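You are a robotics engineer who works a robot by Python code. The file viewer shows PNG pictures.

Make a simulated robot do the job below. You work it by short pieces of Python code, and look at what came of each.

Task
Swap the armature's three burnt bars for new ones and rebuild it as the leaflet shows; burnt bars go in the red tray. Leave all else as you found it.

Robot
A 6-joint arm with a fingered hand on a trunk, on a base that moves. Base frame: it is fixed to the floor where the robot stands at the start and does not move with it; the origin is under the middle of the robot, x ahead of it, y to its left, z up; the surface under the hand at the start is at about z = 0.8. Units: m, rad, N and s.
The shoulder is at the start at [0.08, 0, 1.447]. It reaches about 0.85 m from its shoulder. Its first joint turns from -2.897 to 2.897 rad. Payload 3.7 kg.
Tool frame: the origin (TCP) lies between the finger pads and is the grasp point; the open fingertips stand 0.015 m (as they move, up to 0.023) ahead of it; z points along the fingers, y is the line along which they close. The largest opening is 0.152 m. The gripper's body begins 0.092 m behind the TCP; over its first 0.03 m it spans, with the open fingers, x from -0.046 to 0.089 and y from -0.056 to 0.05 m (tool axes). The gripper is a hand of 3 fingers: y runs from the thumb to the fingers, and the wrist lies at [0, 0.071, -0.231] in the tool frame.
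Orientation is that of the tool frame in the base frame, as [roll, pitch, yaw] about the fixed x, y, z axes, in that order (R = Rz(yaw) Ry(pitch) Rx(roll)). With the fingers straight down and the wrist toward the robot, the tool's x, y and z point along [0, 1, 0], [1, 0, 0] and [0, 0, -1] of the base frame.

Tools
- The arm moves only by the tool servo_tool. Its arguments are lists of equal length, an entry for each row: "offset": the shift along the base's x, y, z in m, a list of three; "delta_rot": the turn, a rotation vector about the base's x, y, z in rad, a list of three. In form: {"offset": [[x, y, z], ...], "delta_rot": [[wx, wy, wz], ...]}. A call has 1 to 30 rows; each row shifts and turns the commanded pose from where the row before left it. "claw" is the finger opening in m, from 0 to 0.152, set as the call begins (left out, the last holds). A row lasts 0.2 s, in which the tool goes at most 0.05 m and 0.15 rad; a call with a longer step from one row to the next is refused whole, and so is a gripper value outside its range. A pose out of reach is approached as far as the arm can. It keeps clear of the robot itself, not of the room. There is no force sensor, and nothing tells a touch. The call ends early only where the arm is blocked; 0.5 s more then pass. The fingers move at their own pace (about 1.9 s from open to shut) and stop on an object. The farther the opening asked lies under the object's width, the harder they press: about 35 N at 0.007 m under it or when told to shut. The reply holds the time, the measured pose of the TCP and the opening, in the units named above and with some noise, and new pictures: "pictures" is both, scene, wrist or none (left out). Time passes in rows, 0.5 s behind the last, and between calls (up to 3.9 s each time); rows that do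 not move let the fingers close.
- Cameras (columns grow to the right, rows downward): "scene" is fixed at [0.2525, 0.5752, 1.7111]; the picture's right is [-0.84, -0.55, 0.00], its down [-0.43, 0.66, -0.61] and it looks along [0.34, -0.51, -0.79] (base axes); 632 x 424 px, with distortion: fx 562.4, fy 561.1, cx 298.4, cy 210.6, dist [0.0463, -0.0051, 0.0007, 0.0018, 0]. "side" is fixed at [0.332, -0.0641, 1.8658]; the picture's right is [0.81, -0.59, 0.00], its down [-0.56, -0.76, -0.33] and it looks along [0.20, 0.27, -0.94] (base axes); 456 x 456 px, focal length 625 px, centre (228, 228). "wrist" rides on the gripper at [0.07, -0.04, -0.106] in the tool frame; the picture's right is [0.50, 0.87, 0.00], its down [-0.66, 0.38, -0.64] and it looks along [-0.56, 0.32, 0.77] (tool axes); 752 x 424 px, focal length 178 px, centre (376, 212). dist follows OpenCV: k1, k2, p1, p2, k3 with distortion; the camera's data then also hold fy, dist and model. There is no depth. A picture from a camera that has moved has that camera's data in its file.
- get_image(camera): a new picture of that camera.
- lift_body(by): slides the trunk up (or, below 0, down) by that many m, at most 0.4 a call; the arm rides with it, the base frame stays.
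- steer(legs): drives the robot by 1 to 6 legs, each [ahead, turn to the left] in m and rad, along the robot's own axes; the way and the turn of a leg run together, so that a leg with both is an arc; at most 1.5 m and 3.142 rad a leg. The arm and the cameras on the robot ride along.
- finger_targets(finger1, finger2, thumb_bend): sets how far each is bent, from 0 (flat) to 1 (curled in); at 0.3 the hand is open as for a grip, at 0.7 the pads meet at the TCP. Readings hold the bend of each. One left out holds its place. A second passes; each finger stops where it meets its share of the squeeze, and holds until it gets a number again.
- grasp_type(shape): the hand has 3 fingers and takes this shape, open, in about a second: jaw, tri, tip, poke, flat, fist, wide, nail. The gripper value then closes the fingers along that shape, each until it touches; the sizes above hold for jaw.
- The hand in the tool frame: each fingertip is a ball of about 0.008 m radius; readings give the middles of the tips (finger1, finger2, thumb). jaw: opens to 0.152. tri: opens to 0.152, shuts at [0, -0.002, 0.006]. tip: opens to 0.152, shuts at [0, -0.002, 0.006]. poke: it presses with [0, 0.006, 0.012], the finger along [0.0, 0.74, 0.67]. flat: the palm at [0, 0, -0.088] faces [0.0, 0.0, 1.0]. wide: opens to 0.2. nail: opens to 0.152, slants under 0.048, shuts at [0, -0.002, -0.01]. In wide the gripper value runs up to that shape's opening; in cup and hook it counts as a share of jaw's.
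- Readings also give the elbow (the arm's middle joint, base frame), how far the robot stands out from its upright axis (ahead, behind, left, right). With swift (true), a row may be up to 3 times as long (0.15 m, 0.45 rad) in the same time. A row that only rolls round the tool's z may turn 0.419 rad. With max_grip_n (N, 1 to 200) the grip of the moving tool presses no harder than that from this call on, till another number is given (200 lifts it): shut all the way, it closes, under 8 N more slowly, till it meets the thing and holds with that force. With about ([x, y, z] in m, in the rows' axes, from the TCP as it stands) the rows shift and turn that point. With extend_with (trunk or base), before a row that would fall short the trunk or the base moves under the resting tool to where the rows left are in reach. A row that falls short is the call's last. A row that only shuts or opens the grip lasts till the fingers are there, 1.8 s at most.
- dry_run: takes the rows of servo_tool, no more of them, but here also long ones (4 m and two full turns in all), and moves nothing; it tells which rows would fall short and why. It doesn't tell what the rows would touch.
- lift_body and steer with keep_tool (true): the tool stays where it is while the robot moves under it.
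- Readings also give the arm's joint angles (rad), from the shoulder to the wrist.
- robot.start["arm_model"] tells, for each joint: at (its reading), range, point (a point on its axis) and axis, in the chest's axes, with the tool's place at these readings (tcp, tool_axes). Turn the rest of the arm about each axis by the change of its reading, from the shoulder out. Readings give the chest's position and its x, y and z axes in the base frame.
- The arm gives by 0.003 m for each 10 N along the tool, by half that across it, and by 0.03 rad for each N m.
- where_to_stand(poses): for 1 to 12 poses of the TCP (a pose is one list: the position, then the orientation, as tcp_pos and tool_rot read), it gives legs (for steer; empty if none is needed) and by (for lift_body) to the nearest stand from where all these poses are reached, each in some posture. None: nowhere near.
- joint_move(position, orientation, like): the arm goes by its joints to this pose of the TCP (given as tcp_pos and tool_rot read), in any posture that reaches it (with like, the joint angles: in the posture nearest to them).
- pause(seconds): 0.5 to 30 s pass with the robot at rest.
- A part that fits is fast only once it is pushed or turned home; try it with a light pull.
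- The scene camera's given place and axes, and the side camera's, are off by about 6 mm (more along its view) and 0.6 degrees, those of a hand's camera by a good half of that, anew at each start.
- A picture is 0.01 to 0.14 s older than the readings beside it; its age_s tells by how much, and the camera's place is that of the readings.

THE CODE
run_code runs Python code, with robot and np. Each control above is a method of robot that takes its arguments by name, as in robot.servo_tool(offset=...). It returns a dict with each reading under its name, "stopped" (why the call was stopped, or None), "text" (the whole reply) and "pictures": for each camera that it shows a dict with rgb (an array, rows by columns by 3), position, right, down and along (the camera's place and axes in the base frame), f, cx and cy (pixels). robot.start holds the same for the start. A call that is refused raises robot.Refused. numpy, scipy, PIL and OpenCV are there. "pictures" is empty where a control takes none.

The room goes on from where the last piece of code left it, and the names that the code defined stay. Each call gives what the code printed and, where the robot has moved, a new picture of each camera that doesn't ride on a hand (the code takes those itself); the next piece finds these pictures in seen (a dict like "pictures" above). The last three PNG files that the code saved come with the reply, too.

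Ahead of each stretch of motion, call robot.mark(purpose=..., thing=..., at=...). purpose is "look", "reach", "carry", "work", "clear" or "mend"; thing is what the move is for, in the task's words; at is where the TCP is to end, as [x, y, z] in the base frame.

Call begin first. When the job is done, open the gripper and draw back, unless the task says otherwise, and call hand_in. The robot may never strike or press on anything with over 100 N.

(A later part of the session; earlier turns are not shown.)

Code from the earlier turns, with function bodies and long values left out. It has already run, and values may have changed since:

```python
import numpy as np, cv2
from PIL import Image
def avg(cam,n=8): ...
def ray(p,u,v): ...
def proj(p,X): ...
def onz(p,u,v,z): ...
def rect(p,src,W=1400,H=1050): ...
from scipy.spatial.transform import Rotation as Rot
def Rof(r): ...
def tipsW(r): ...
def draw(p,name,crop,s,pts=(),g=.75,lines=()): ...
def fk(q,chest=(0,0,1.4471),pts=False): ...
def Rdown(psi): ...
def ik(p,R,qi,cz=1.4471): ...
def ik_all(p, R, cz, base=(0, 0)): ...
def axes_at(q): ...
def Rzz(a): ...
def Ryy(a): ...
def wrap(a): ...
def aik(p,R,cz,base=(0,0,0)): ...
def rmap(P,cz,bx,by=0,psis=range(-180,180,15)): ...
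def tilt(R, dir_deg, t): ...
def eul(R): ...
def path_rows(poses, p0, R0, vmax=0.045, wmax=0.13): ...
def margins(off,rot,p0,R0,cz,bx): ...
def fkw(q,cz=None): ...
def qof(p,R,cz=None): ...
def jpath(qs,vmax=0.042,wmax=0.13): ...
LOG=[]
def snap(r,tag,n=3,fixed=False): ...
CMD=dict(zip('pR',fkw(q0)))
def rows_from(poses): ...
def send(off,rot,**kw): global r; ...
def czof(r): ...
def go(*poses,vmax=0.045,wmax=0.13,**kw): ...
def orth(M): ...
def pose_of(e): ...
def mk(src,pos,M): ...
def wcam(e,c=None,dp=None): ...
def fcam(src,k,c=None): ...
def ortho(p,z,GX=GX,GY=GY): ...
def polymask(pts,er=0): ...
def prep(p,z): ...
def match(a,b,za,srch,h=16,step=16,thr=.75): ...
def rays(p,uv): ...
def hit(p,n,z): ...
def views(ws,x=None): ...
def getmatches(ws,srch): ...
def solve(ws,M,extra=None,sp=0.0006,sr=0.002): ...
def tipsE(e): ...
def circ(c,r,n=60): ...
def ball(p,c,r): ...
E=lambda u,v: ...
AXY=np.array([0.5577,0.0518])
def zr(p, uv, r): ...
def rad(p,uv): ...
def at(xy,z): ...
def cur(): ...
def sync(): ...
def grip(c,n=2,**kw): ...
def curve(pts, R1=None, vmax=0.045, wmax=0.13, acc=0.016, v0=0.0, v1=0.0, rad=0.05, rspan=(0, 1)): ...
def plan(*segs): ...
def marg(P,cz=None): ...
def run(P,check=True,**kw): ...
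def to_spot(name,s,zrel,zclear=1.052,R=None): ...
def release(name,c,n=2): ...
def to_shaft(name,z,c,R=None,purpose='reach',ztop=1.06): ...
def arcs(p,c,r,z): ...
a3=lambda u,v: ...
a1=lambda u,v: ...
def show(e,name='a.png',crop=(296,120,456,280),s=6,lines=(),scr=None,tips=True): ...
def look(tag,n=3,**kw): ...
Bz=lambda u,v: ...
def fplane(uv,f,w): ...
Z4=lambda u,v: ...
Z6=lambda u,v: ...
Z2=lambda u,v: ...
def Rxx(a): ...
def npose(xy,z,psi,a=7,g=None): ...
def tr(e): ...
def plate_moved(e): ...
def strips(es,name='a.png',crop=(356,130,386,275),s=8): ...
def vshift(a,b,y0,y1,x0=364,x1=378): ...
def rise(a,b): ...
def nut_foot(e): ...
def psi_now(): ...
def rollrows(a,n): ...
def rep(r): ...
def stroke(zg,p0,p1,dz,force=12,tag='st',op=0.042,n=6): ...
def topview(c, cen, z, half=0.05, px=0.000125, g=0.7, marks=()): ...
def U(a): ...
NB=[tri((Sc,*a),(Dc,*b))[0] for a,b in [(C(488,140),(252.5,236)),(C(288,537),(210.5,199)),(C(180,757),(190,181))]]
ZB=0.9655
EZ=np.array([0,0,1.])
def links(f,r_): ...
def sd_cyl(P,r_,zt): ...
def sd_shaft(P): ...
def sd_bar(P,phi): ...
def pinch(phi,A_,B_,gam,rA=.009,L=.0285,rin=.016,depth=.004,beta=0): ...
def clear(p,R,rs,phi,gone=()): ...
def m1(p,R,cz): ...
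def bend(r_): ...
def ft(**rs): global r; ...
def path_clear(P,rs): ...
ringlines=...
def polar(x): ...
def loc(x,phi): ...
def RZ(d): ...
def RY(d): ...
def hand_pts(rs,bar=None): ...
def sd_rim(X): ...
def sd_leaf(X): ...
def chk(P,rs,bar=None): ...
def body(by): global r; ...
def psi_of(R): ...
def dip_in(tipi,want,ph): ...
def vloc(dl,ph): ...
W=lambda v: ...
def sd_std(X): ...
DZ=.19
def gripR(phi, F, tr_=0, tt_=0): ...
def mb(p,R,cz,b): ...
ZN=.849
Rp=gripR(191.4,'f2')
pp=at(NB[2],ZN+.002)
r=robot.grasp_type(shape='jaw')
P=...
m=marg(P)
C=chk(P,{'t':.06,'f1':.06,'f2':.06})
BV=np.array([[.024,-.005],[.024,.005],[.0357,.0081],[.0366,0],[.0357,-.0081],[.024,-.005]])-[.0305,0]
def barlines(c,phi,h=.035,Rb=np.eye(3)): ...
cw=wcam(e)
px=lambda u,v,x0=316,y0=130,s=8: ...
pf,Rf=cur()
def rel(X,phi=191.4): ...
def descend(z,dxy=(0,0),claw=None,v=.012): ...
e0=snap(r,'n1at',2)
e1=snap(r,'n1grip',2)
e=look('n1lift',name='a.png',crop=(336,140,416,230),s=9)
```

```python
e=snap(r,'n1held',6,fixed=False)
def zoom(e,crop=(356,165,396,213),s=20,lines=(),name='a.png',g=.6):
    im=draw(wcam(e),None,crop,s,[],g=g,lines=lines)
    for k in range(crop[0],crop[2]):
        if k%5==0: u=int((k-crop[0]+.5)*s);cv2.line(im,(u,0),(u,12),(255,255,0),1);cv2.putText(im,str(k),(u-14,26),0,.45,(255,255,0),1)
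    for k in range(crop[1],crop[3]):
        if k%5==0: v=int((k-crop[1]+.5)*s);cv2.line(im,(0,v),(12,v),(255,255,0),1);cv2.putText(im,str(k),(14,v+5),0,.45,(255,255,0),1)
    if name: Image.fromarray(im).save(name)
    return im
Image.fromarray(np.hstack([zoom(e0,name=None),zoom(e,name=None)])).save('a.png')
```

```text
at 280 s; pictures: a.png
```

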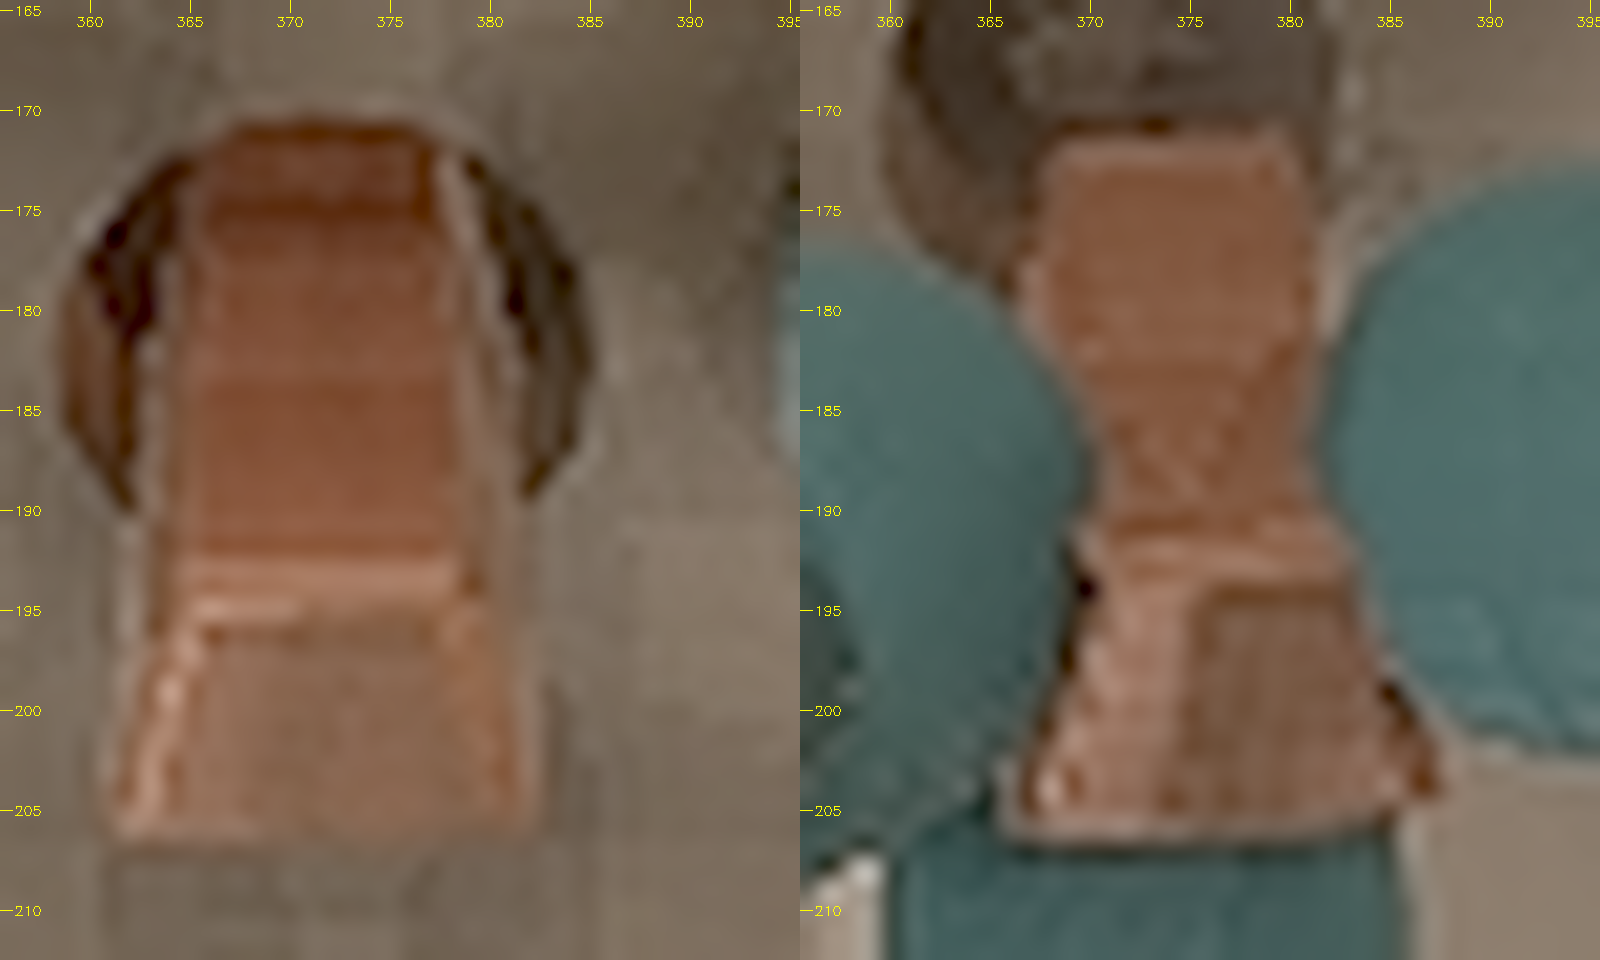

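```python
from scipy.optimize import least_squares
# bar frame: x outward, y lateral(+90), z up, origin top centre
BM=np.array([[.0060,-.0083,0],[.0060,.0083,0],[-.0063,-.0054,-.001],[-.0063,.0054,-.001],[-.0063,-.0054,-.035],[-.0063,.0054,-.035]])
def fitbar(e,uv,phi,ztop,w=None,zs=.001):
    c=wcam(e);pf,Rf=pose_of(e);R0=Rzz(np.radians(phi));uv=np.array(uv,float);ok=np.isfinite(uv)
    def res(x):
        X=x[:3]+BM@(Rot.from_rotvec(x[3:]).as_matrix()@R0).T
        return np.r_[((proj(c,X)-uv)[ok])/.4,(x[2]-ztop)/zs,x[3:]/.15]
    s=least_squares(res,np.r_[pf[:2],ztop,0,0,0]);x=s.x;Rb=Rot.from_rotvec(x[3:]).as_matrix()@R0
    d=x[:3]-pf;print('top rel (rad,lat,z) mm',np.round(R0.T@d*1e3,1),'foot rel',np.round(R0.T@(d-Rb[:,2]*.035)*1e3,1),'rot about rad,lat,z deg',np.round(np.degrees(R0.T@x[3:]),1),'res',np.round(s.fun[:-4]*.4,1))
    return Rf.T@d,Rf.T@Rb
N=np.nan
_=fitbar(e0,[(360.8,206.5),(382.3,206.3),(364.3,192.3),(379.4,192.3),(365.8,N),(377.7,N)],191.4,.849)
bt,bR=fitbar(e,[(365.7,206.5),(387.6,205.3),(N,191.2),(N,190.7),(367.6,171.3),(380.2,170.9)],191.4,cur()[0][2]-.0012)
```

```text
top rel (rad,lat,z) mm [-0.  -0.  -1.7] foot rel [ -0.1  -0.6 -36.7] rot about rad,lat,z deg [-0.9  0.1 -1.3] res [ 0.1 -0.1  0.2  0.2  0.1 -0.1 -0.2  0.  -0.2  0.2]
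top rel (rad,lat,z) mm [-1.5  3.6 -0.8] foot rel [ -0.1   1.6 -35.7] rot about rad,lat,z deg [-3.3 -2.4  0.7] res [ 0.  -0.2 -0.  -0.   0.2  0.   0.1  0.1 -0.1 -0. ]
at 280 s; pictures: none, as the robot has not moved
```

```python
eo=[x for x in LOG if x['tag']=='b3over'][0];sc=fcam(eo['s'],'s')
def onplane(c,u,v,ang):
    o,d=ray(c,u,v);n=np.r_[U(ang+90),0];t=((at(AXY,0)-o)@n)/(d@n);return o+d*t
for q in ((597,655),(522,612),(597,745)):
    print(loc(onplane(sc,*px(*q,290,160,12),176.4),176.4))
def finlines(z=.948):
    return [np.array([at(AXY+U(a)*.024,z),at(AXY+U(a)*.037,z),at(AXY+U(a)*.037,.931)]) for a in (146.4,176.4,206.4,236.4,266.4)]
L=finlines()+[circ(at(AXY,.936),.0385),circ(at(AXY,.936),.042)]
i1=draw(fcam(avg('scene',8),'s') if False else sc,None,(310,185,355,235),18,[],g=.55,lines=L)
i2=draw(fcam(avg('side',8),'d'),None,(275,275,335,325),18,[],g=.55,lines=L)
Image.fromarray(np.hstack([i1,i2])).resize((1800,857)).save('a.png')
```

```text
[ 37.   0. -14.]
[ 24.1   0.  -14.2]
[ 38.4   0.  -34.2]
at 280 s; pictures: a.png
```

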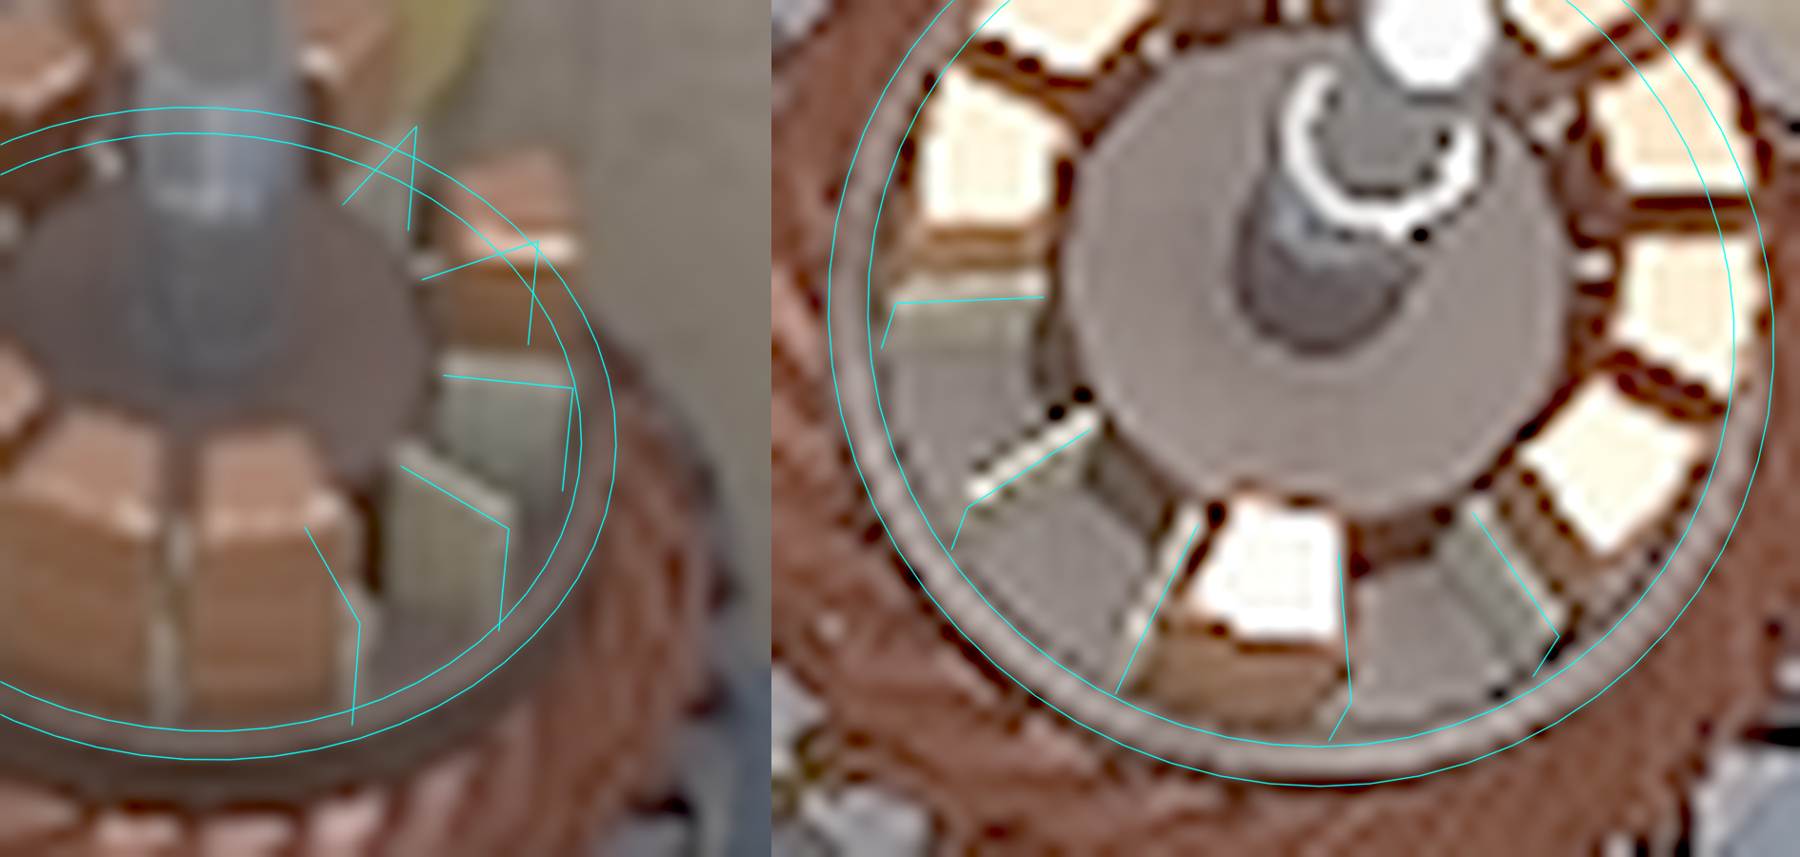

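```python
def bar_pose(phi,rad_,lat,ztop,bt,bR,yaw=0):
    Rh=Rzz(np.radians(phi+yaw))@bR.T
    return at(AXY+U(phi)*rad_/1e3+U(phi+90)*lat/1e3,ztop)-Rh@bt,Rh
PH=161.4;RJ={'t':.013,'f1':.016,'f2':.012}
pp,Rh=bar_pose(PH,49,0,.984,bt,bR)
c0=CMD['p'].copy()
P=plan(dict(pts=[at(c0,.92),(pp[0]-.005,.17,.988),pp],R1=Rh,rspan=(.1,.9),rad=.05,acc=.012))
m=marg(P);C=chk(P,RJ,(bt,bt-bR[:,2]*.035));print(len(P),m,C[:2],pp,psi_of(Rh))
if min(m)>.06 and C[:2].min()>=1:
    run(P)
    e=snap(r,'n1out',4,fixed=True)
    pf,Rf=cur();BL=barlines(pf+Rf@bt,0,Rb=Rf@bR)
    show(e,'a.png',crop=(326,110,426,230),s=7,lines=ringlines(ZB)+BL,scr=(305,180,375,255))
    print(loc(pf+Rf@bt,PH),r['fingertips'])
```

```text
11 [0.46, 0.43, 0.35, 0.27, 0.21, 0.17, 0.17, 0.2, 0.26, 0.33, 0.35] [[181 187 188 176 134  96  58  29  22  25  26]
 [185 196 185 148 110  81  61  33  14   6   3]] [0.511  0.0714 0.9846] -139.42304358617733
t 282.3 cmd [0.511  0.0714 0.9846] read [0.5111 0.0718 0.9812] fk [0.5107 0.0717 0.9803] dR [ 0.0015 -0.0037 -0.0008] open 0.0079 bend [0.66, 0.7, 0.68] cz 1.477
[49.3 -0.2 14.3] [[0.014, 0.0078, 0.0058], [-0.0078, 0.0039, 0.0053], [0.0001, -0.0108, 0.0054]]
at 282 s; pictures: scene, side, a.png
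```

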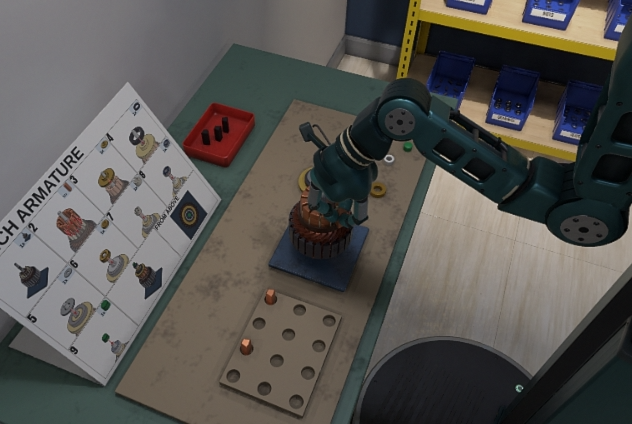

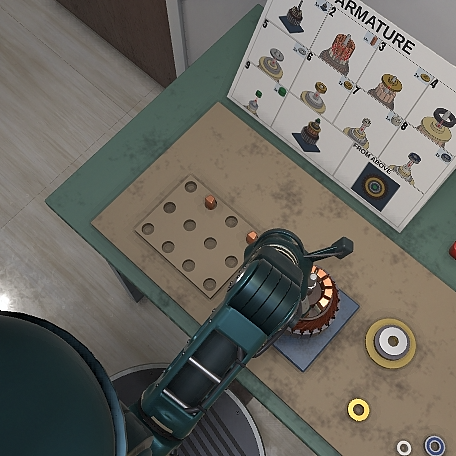

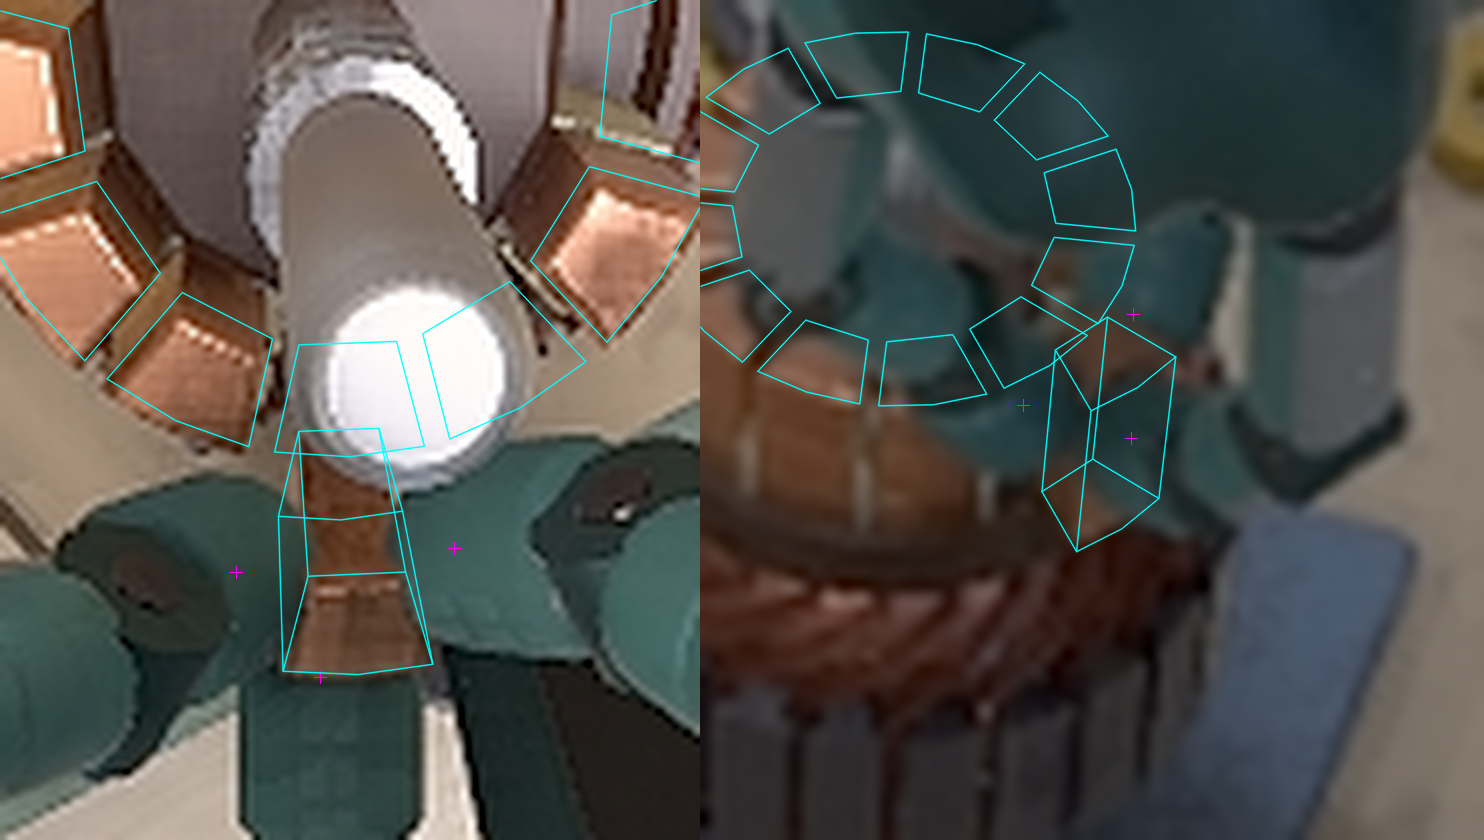

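```python
def ringfit(e,skip=(),z=None,show_=True):
    # match inset top faces: maximise outward gradient along the top-face outlines
    img=cv2.GaussianBlur(e['w']['f32'].astype(np.float32).mean(2) if 'f32' in e['w'] else e['w']['rgb'].astype(np.float32).mean(2),(0,0),.6);img=np.log(img+20)
    from scipy.ndimage import map_coordinates as mc
    V=np.array([[.0252,-.0042],[.0252,.0042],[.0354,.0069],[.0354,-.0069]]);pts=[];nr=[]
    for a in 11.4+30*np.arange(12):
        if any(abs(a-s)<1 for s in skip): continue
        Wv=np.c_[AXY+np.outer(V[:,0],U(a))+np.outer(V[:,1],U(a+90)),np.full(4,ZB)];cen=Wv.mean(0)
        for i in (0,1,3):
            A_,B_=Wv[i],Wv[(i+1)%4];n=np.cross(B_-A_,EZ);n/=np.linalg.norm(n);n*=np.sign(n@(A_-cen))
            for t in np.linspace(.15,.85,6): pts.append(A_+(B_-A_)*t);nr.append(n)
    pts=np.array(pts);nr=np.array(nr);c=wcam(e,dp=np.zeros(6))
    def score(d):
        a=proj(c,pts-d-nr*.0006);b=proj(c,pts-d+nr*.0006)
        return np.clip(mc(img,[a[:,1],a[:,0]],order=1)-mc(img,[b[:,1],b[:,0]],order=1),-.2,.5).mean()
    from scipy.optimize import minimize
    best=max(((score(np.array([x,y,0])),x,y) for x in np.arange(-.003,.0031,.0005) for y in np.arange(-.003,.0031,.0005)))
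    s2=minimize(lambda d:-score(np.r_[d,0]/1e3),np.array(best[1:])*1e3,method='Nelder-Mead',options=dict(initial_simplex=np.array(best[1:])*1e3+np.array([[0,0],[.3,0],[0,.3]])))
    s3=minimize(lambda d:-score(d/1e3),np.r_[s2.x,0],method='Nelder-Mead',options=dict(initial_simplex=np.r_[s2.x,0]+np.vstack([np.zeros(3),np.eye(3)*.7])))
    print('hand true - FK, mm: z fixed',np.round(s2.x,2),round(-s2.fun,3),' z free',np.round(s3.x,2),round(-s3.fun,3))
    return np.r_[s2.x,0]/1e3,s3.x/1e3
d2,d3=ringfit(e,skip=(161.4,191.4,251.4))
for x in [y for y in LOG if y['tag'] in('b1pre2','b2pre','b3pre')]: ringfit(x,skip=(131.4,161.4,191.4,221.4,251.4))
e['dp']=np.r_[d3,0,0,0]
_=draw(wcam(e),'a.png',(296,50,446,190),8,[],lines=ringlines(ZB)+[circ(at(AXY,1.031),.005),circ(at(AXY,.9955),.0078)])
print(loc(at(AXY,ZB)+d2,PH),loc(at(AXY,ZB)+d3,PH))
```

```text
hand true - FK, mm: z fixed [ 0.58 -0.58] 0.468  z free [ 0.13 -0.48 -1.88] 0.47
hand true - FK, mm: z fixed [-0.04 -1.2 ] 0.495  z free [ 0.24 -1.17  1.55] 0.495
hand true - FK, mm: z fixed [1.   0.34] 0.397  z free [ 1.19 -0.33 -3.2 ] 0.398
hand true - FK, mm: z fixed [-0.07  0.22] 0.456  z free [-0.42  1.12 -3.54] 0.46
[-0.7  0.4  0. ] [-0.3  0.4 -1.9]
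at 282 s; pictures: a.png
```

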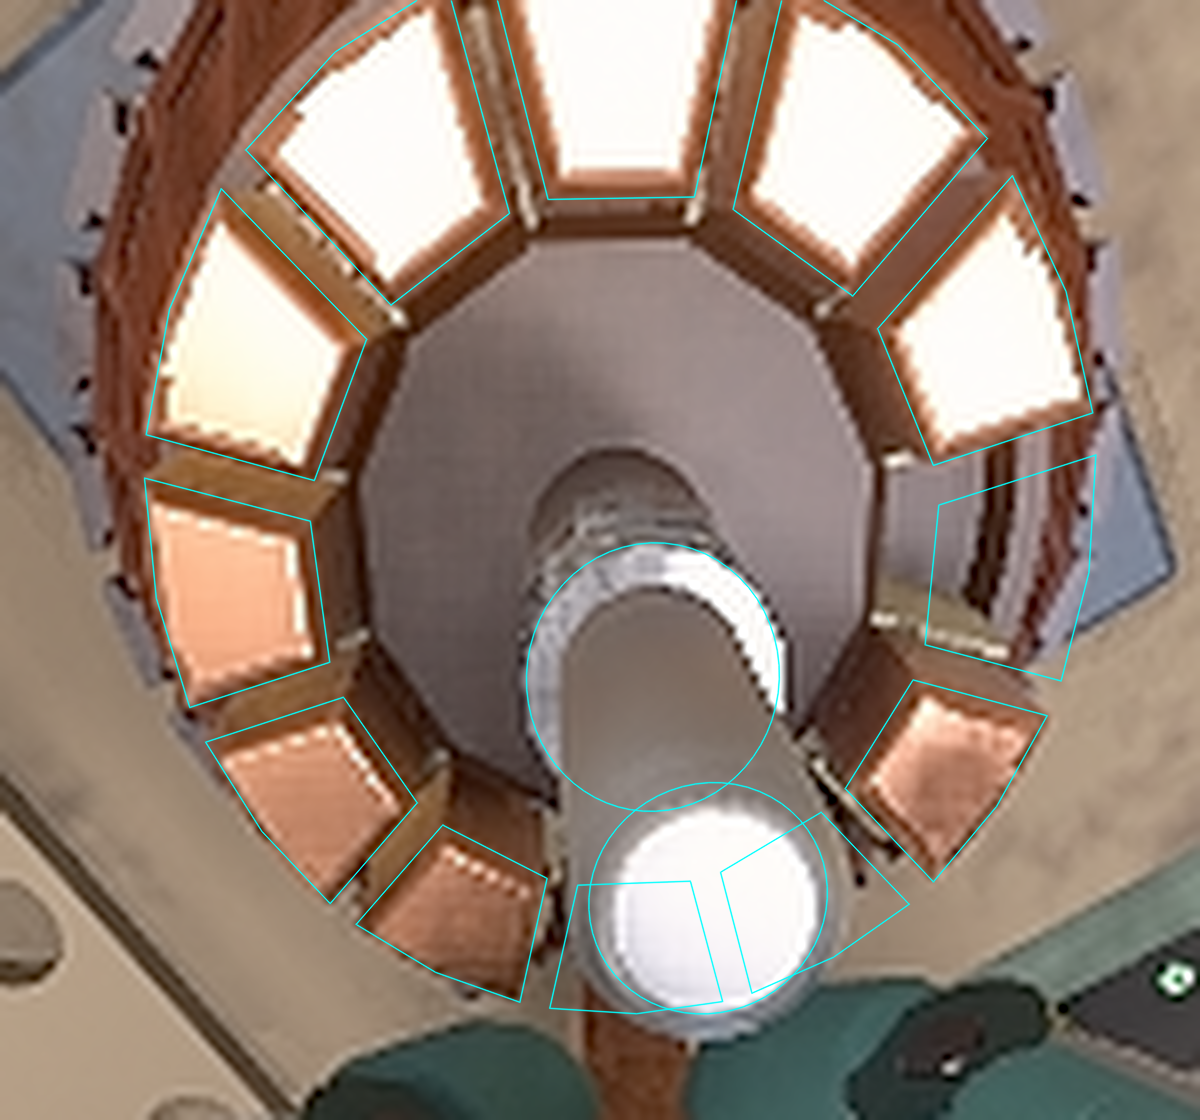

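```python
pf,Rf=cur();corr=np.array([-.5,.4,-1.0]);now=loc(pf+Rf@bt,PH)+corr
d=vloc(np.array([30.0,0,14.6])-now,PH);c0=CMD['p'].copy()
run(plan(dict(pts=[c0+d*np.array([.25,.25,1]),c0+d],vmax=.005,acc=.0025,rad=.003)))
e=snap(r,'n1in',4,fixed=True)
pf,Rf=cur();BL=barlines(pf+Rf@bt,0,Rb=Rf@bR)
show(e,'a.png',crop=(326,110,426,230),s=7,lines=ringlines(ZB)+BL,scr=(305,180,375,255))
print(loc(pf+Rf@bt,PH)+corr,r['fingertips'],pf-CMD['p'],[loc(x,PH) for x in tipsE(e)])
```

```text
t 284.0 cmd [0.5289 0.0656 0.9859] read [0.5283 0.0661 0.9838] fk [0.5281 0.0661 0.9834] dR [ 0.0018 -0.0042 -0.0017] open 0.0087 bend [0.66, 0.7, 0.68] cz 1.477
[30.6 -0.1 16.4] [[0.014, 0.0078, 0.0058], [-0.0078, 0.0039, 0.0053], [0.0001, -0.0108, 0.0054]] [-0.0007  0.0006 -0.0024] [array([24.3, 10. , 13.3]), array([41. , -4.5, 12.2]), array([ 26.7, -13. ,  12.3])]
at 284 s; pictures: scene, side, a.png
```

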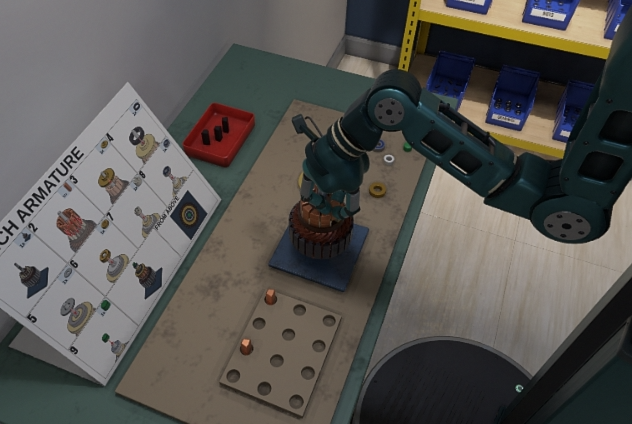

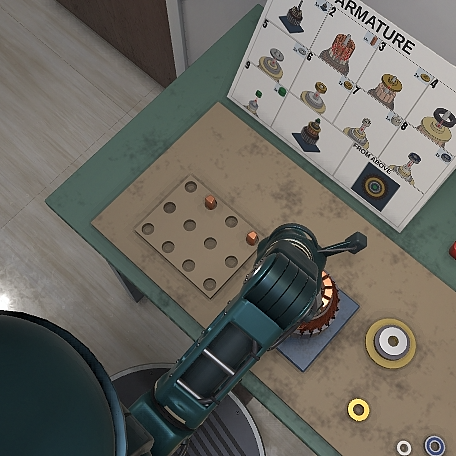

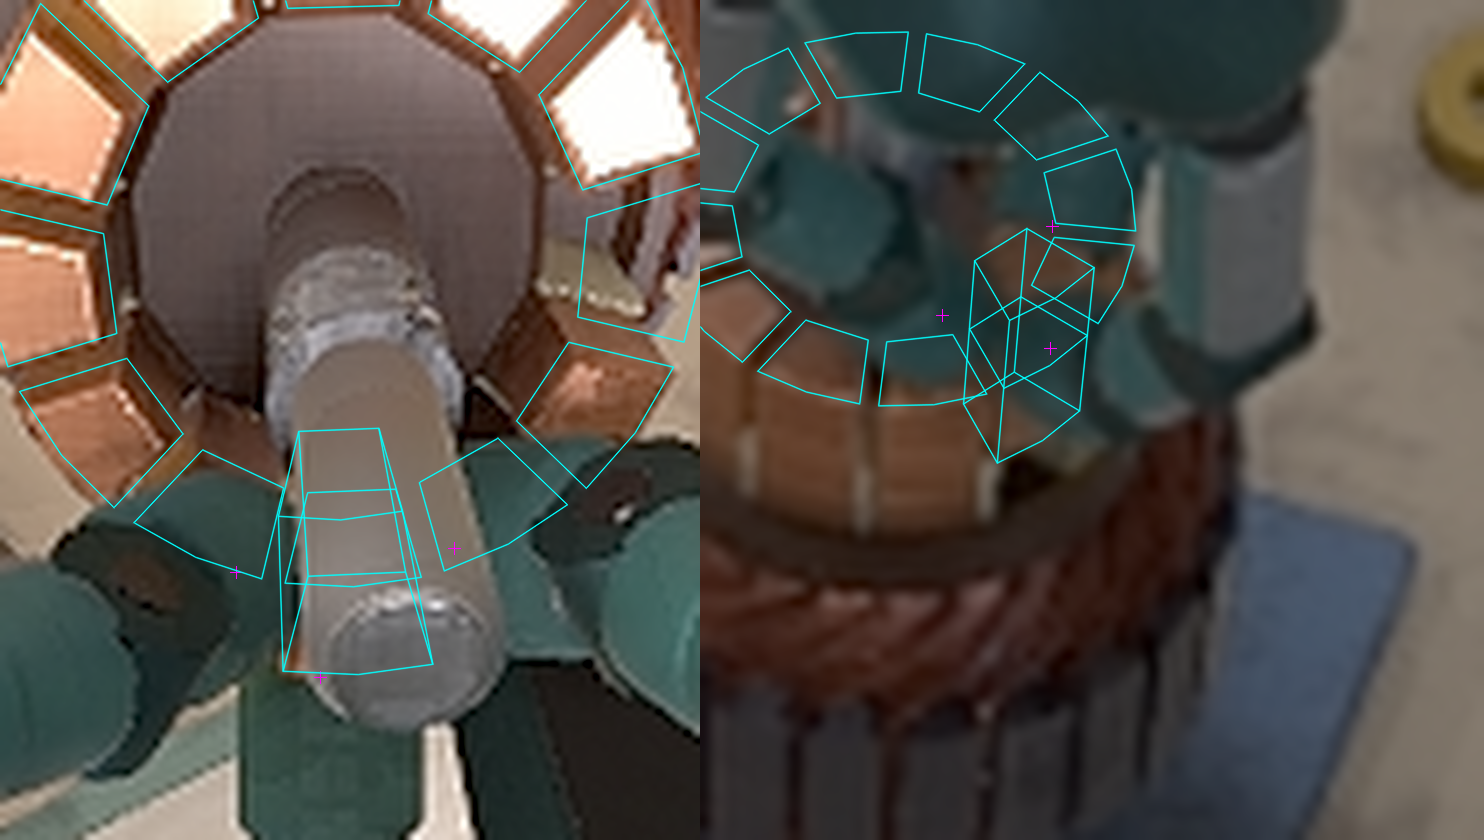

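```python
d=vloc((-.6,0,-3.6),PH)
send([(d*.6).tolist(),(d*.4).tolist()],[[0,0,0]]*2)
e=snap(r,'n1low',2,fixed=True);pf,Rf=cur();print(loc(pf+Rf@bt,PH)+corr,r['fingertips'],pf-CMD['p'])
robot.mark(purpose='clear',thing='first new bar',at=[float(v) for v in CMD['p']+vloc((25,0,12),PH)])
grip(0.024,2)
e=snap(r,'n1rel',4,fixed=True)
show(e,'a.png',crop=(326,110,426,230),s=7,lines=ringlines(ZB),scr=(305,180,375,255))
print(r['fingertips'],[loc(x,PH) for x in tipsE(e)])
```

```text
t 284.9 cmd [0.5294 0.0654 0.9823] read [0.5291 0.0669 0.9803] fk [0.5289 0.0661 0.9812] dR [ 0.0035 -0.0045  0.0008] open 0.0086 bend [0.66, 0.7, 0.68] cz 1.477
[29.8 -0.3 14.2] [[0.014, 0.0078, 0.0058], [-0.0078, 0.0039, 0.0053], [0.0001, -0.0108, 0.0054]] [-0.0005  0.0007 -0.001 ]
t 286.6 cmd [0.5294 0.0654 0.9823] read [0.5309 0.0639 0.9807] fk [0.5288 0.0655 0.9802] dR [ 0.0011 -0.0053  0.0005] open 0.0258 bend [0.64, 0.64, 0.62] cz 1.477
[[0.0172, 0.0099, 0.0061], [-0.0166, 0.0099, 0.0063], [0.0001, -0.0224, 0.0065]] [array([21.8, 13.9, 10.1]), array([50.8, -3.3,  7.5]), array([ 19.9, -22.5,   7.7])]
at 287 s; pictures: scene, side, a.png
```

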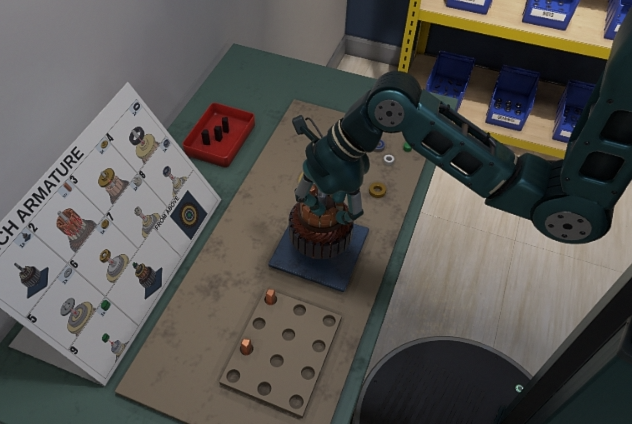

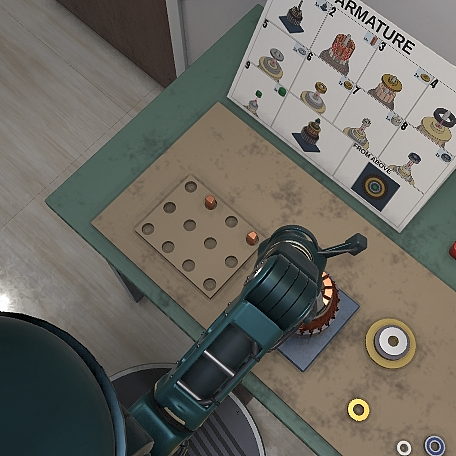

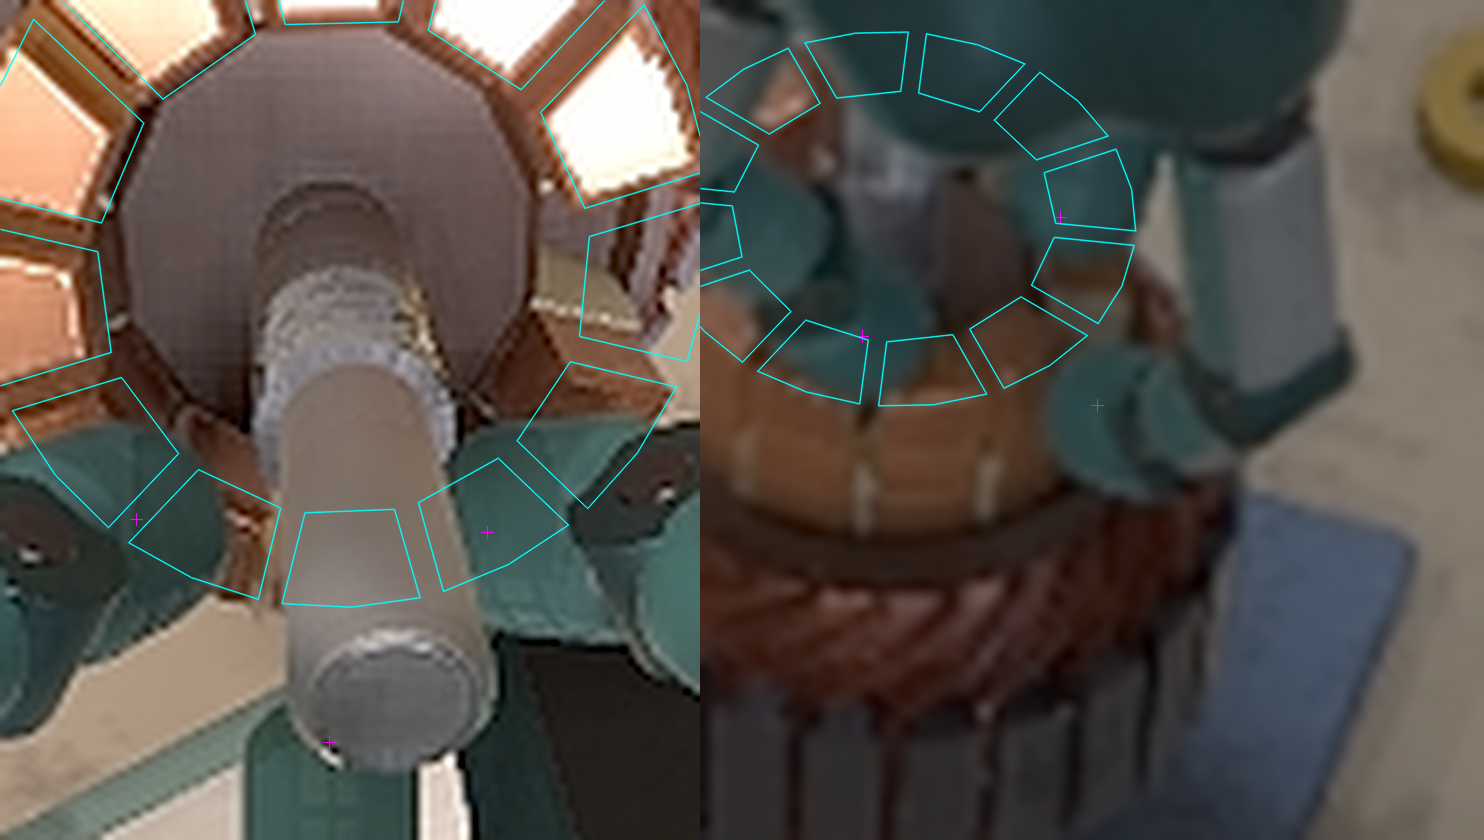

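```python
def to_rack(nb,name,Rp,phi_from):
    c0=CMD['p'].copy();off=cur()[0]-c0
    P=plan(dict(pts=[c0+vloc((2,0,12),phi_from),c0+vloc((32,0,18),phi_from)+[0,.01,0],(0.52,0.17,0.975),at(nb,.92),at(nb,ZN+.028)],R1=Rp,rspan=(.15,.8),rad=.04,acc=.012))
    m=marg(P);C=chk(P,{'t':.028,'f1':.028,'f2':.028});print(len(P),m,C[:2])
    assert min(m)>.06 and C[0].min()>=2 and C[1,1:].min()>=1
    robot.mark(purpose='reach',thing=name,at=[float(nb[0]),float(nb[1]),ZN+.002])
    run(P[:2]);
    return run(P[2:],claw=.04)
def to_rack(nb,name,Rp,phi_from,via):
    c0=CMD['p'].copy()
    P=plan(dict(pts=[c0+vloc((2,0,14),phi_from)]+via+[at(nb,.92),at(nb,ZN+.028)],R1=Rp,rspan=(.15,.8),rad=.04,acc=.012))
    m=marg(P);C=chk(P,{'t':.028,'f1':.028,'f2':.028});print(len(P),m,C[:2])
    assert min(m)>.06 and C[0].min()>=2 and C[1].min()>=1
    robot.mark(purpose='reach',thing=name,at=[float(nb[0]),float(nb[1]),ZN+.002])
    return run(P,claw=.036)
to_rack(NB[1],'second new bar',gripR(191.4,'f2'),PH,[CMD['p']+vloc((40,-10,20),PH),(0.51,0.17,0.98)])
e=snap(r,'n2pre',4,fixed=True)
show(e,'a.png',crop=(346,150,406,200),s=16,lines=barlines(at(NB[1],ZN),191.4))
zoom(e,(352,152,392,200),name='b.png')
_=draw(fcam(e['d'],'d'),'c.png',(262,255,352,345),10,[],lines=ringlines(ZB),g=.6)
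```

```text
11 [0.38, 0.32, 0.27, 0.26, 0.29, 0.35, 0.44, 0.51, 0.53, 0.57, 0.58] [[ 12  20  32  31  55  91 130 146 144 136 133]
 [  9  19  26  31  53  73 103 137 152 149 145]]
t 289.3 cmd [0.5486 0.2937 0.877 ] read [0.5497 0.2956 0.875 ] fk [0.5478 0.2953 0.8743] dR [-0.0002 -0.0028 -0.0016] open 0.0362 bend [0.61, 0.61, 0.6] cz 1.477
at 289 s; pictures: scene, side, a.png, b.png, c.png
```

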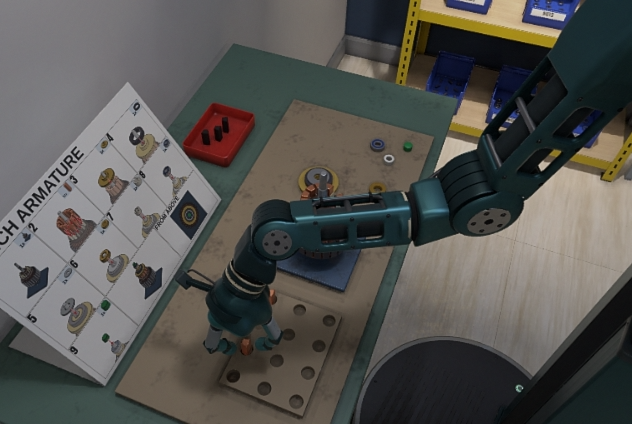

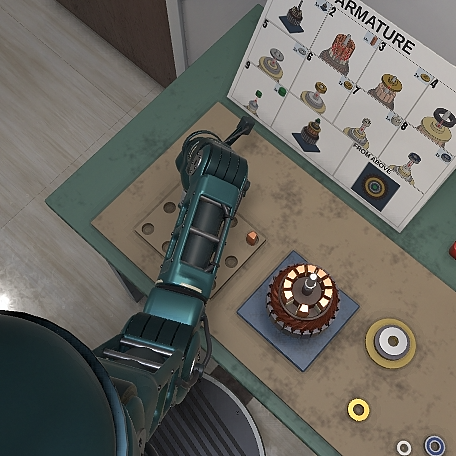

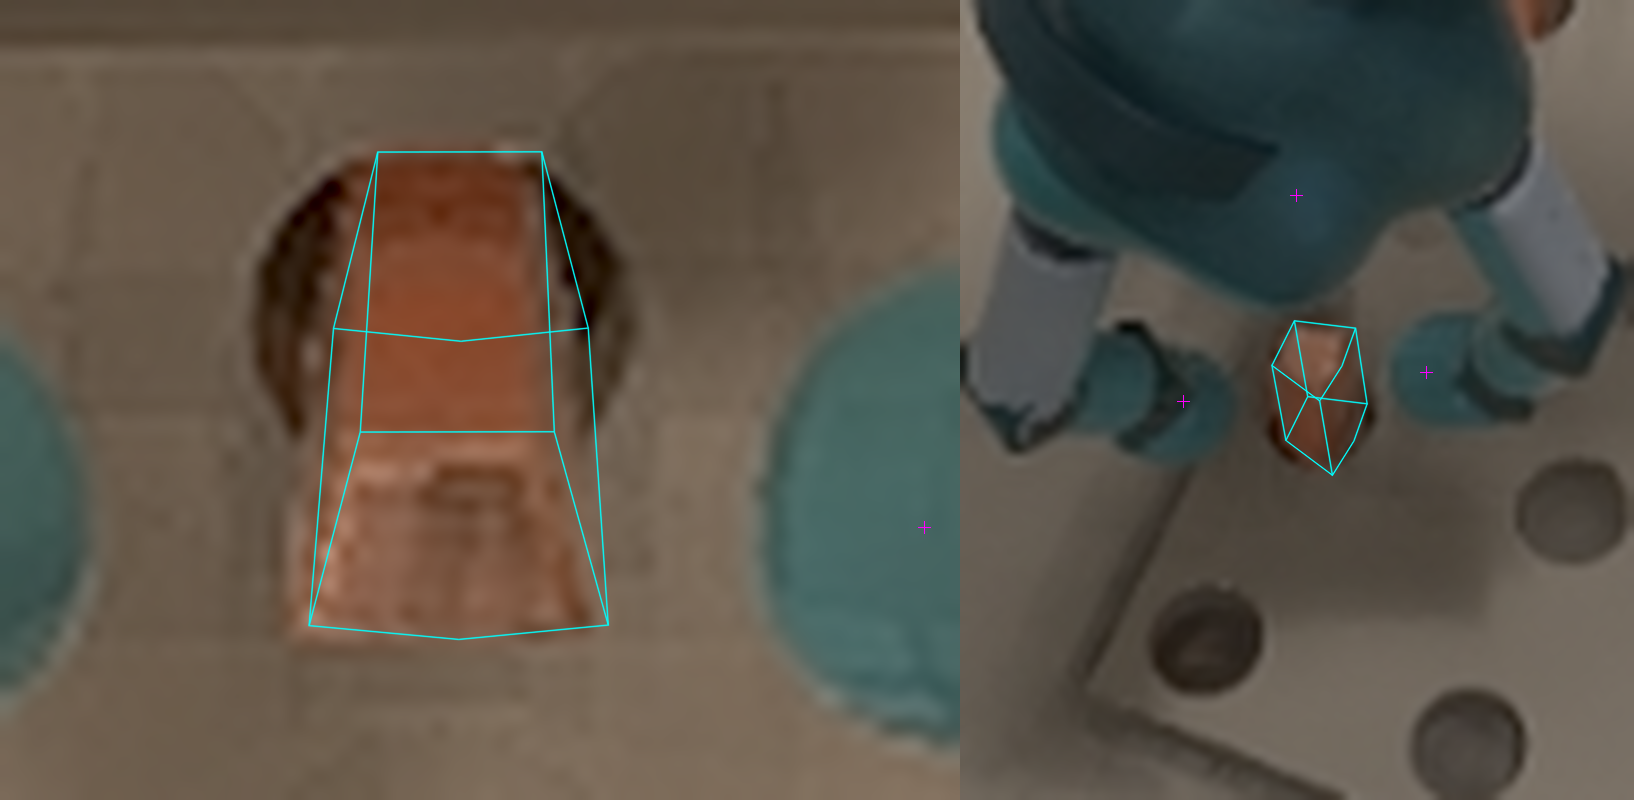

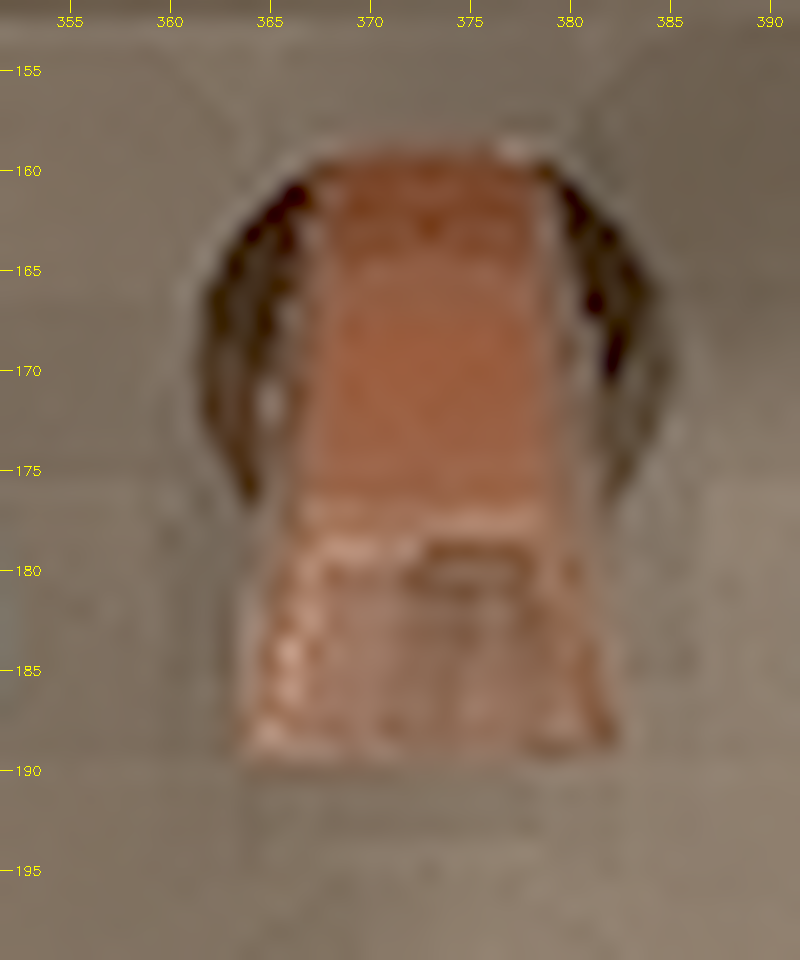

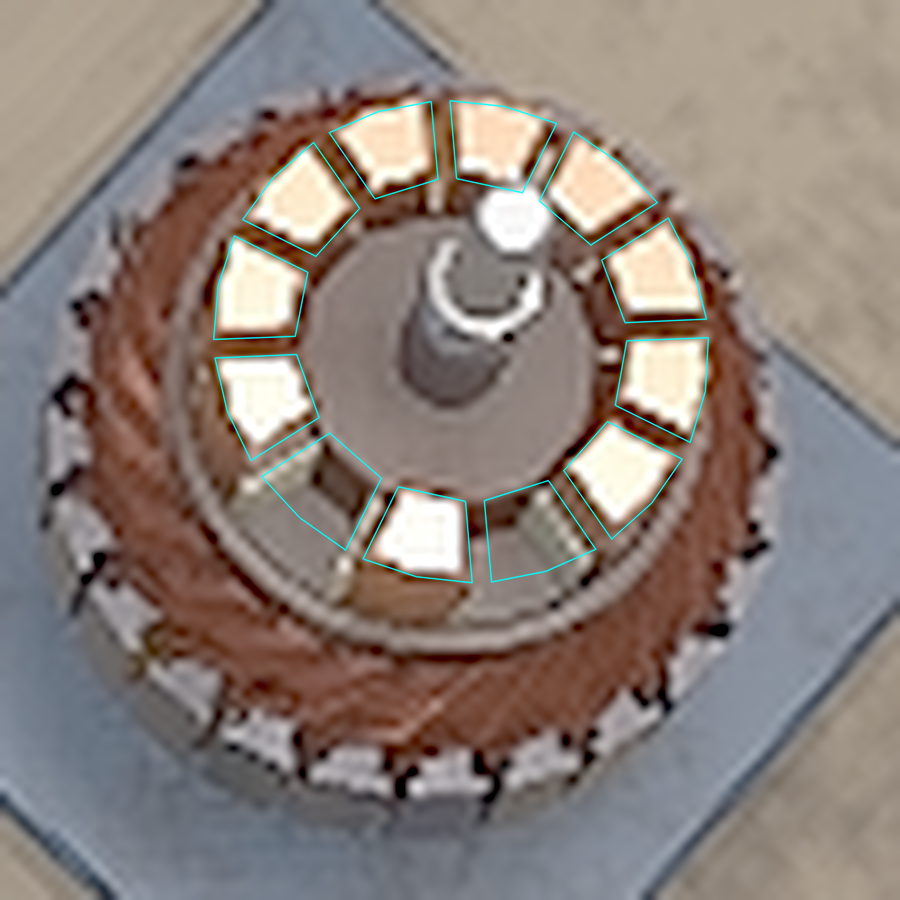

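```python
b_,_R=fitbar(e,[(363.6,189.7),(382.5,189.4),(366.5,176.7),(379.7,176.7),(367.8,N),(378.6,N)],191.4,.849,zs=.0003)
pf,Rf=cur();bw=pf+Rf@b_
want=bw[:2]-(U(191.4)*-.0008+U(281.4)*.0022)
descend(.8505,want-pf[:2])
e0=snap(r,'n2at',2)
grip(0.0,2,max_grip_n=12)
e1=snap(r,'n2grip',2);print(r['fingertips'])
robot.mark(purpose='carry',thing='second new bar',at=[float(v) for v in at(AXY+U(191.4)*.0305,.981)])
send([[0,0,.004],[0,0,.007],[0,0,.009]],[[0,0,0]]*3)
e=snap(r,'n2held',6);print(r['fingertips'])
Image.fromarray(np.hstack([zoom(e0,name=None),zoom(e,name=None)])).save('a.png')
```

```text
top rel (rad,lat,z) mm [  0.    0.8 -25.3] foot rel [ -1.5   0.6 -60.3] rot about rad,lat,z deg [-0.3  2.4 -0.2] res [ 0.  -0.1  0.1  0.2  0.  -0.  -0.1 -0.  -0.2  0.1]
t 290.4 cmd [0.5475 0.295  0.8532] read [0.5494 0.2955 0.8502] fk [0.5458 0.2952 0.8492] dR [-0.0014 -0.0032 -0.0014] open 0.0362 bend [0.61, 0.61, 0.6] cz 1.477
t 292.1 cmd [0.5475 0.295  0.8532] read [0.5491 0.2954 0.8503] fk [0.546  0.2959 0.8499] dR [ 0.0014 -0.0035 -0.0017] open 0.0103 bend [0.67, 0.7, 0.67] cz 1.477
[[0.0127, 0.0071, 0.0052], [-0.0075, 0.0044, 0.0057], [-0.0007, -0.0146, 0.0057]]
t 293.2 cmd [0.5475 0.295  0.8732] read [0.547  0.2945 0.8704] fk [0.5456 0.295  0.8702] dR [ 0.0001 -0.0046 -0.0021] open 0.0095 bend [0.67, 0.7, 0.67] cz 1.477
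[[0.0119, 0.0077, 0.0063], [-0.0072, 0.0041, 0.0051], [-0.0001, -0.0136, 0.0054]]
at 293 s; pictures: scene, side, a.png
```

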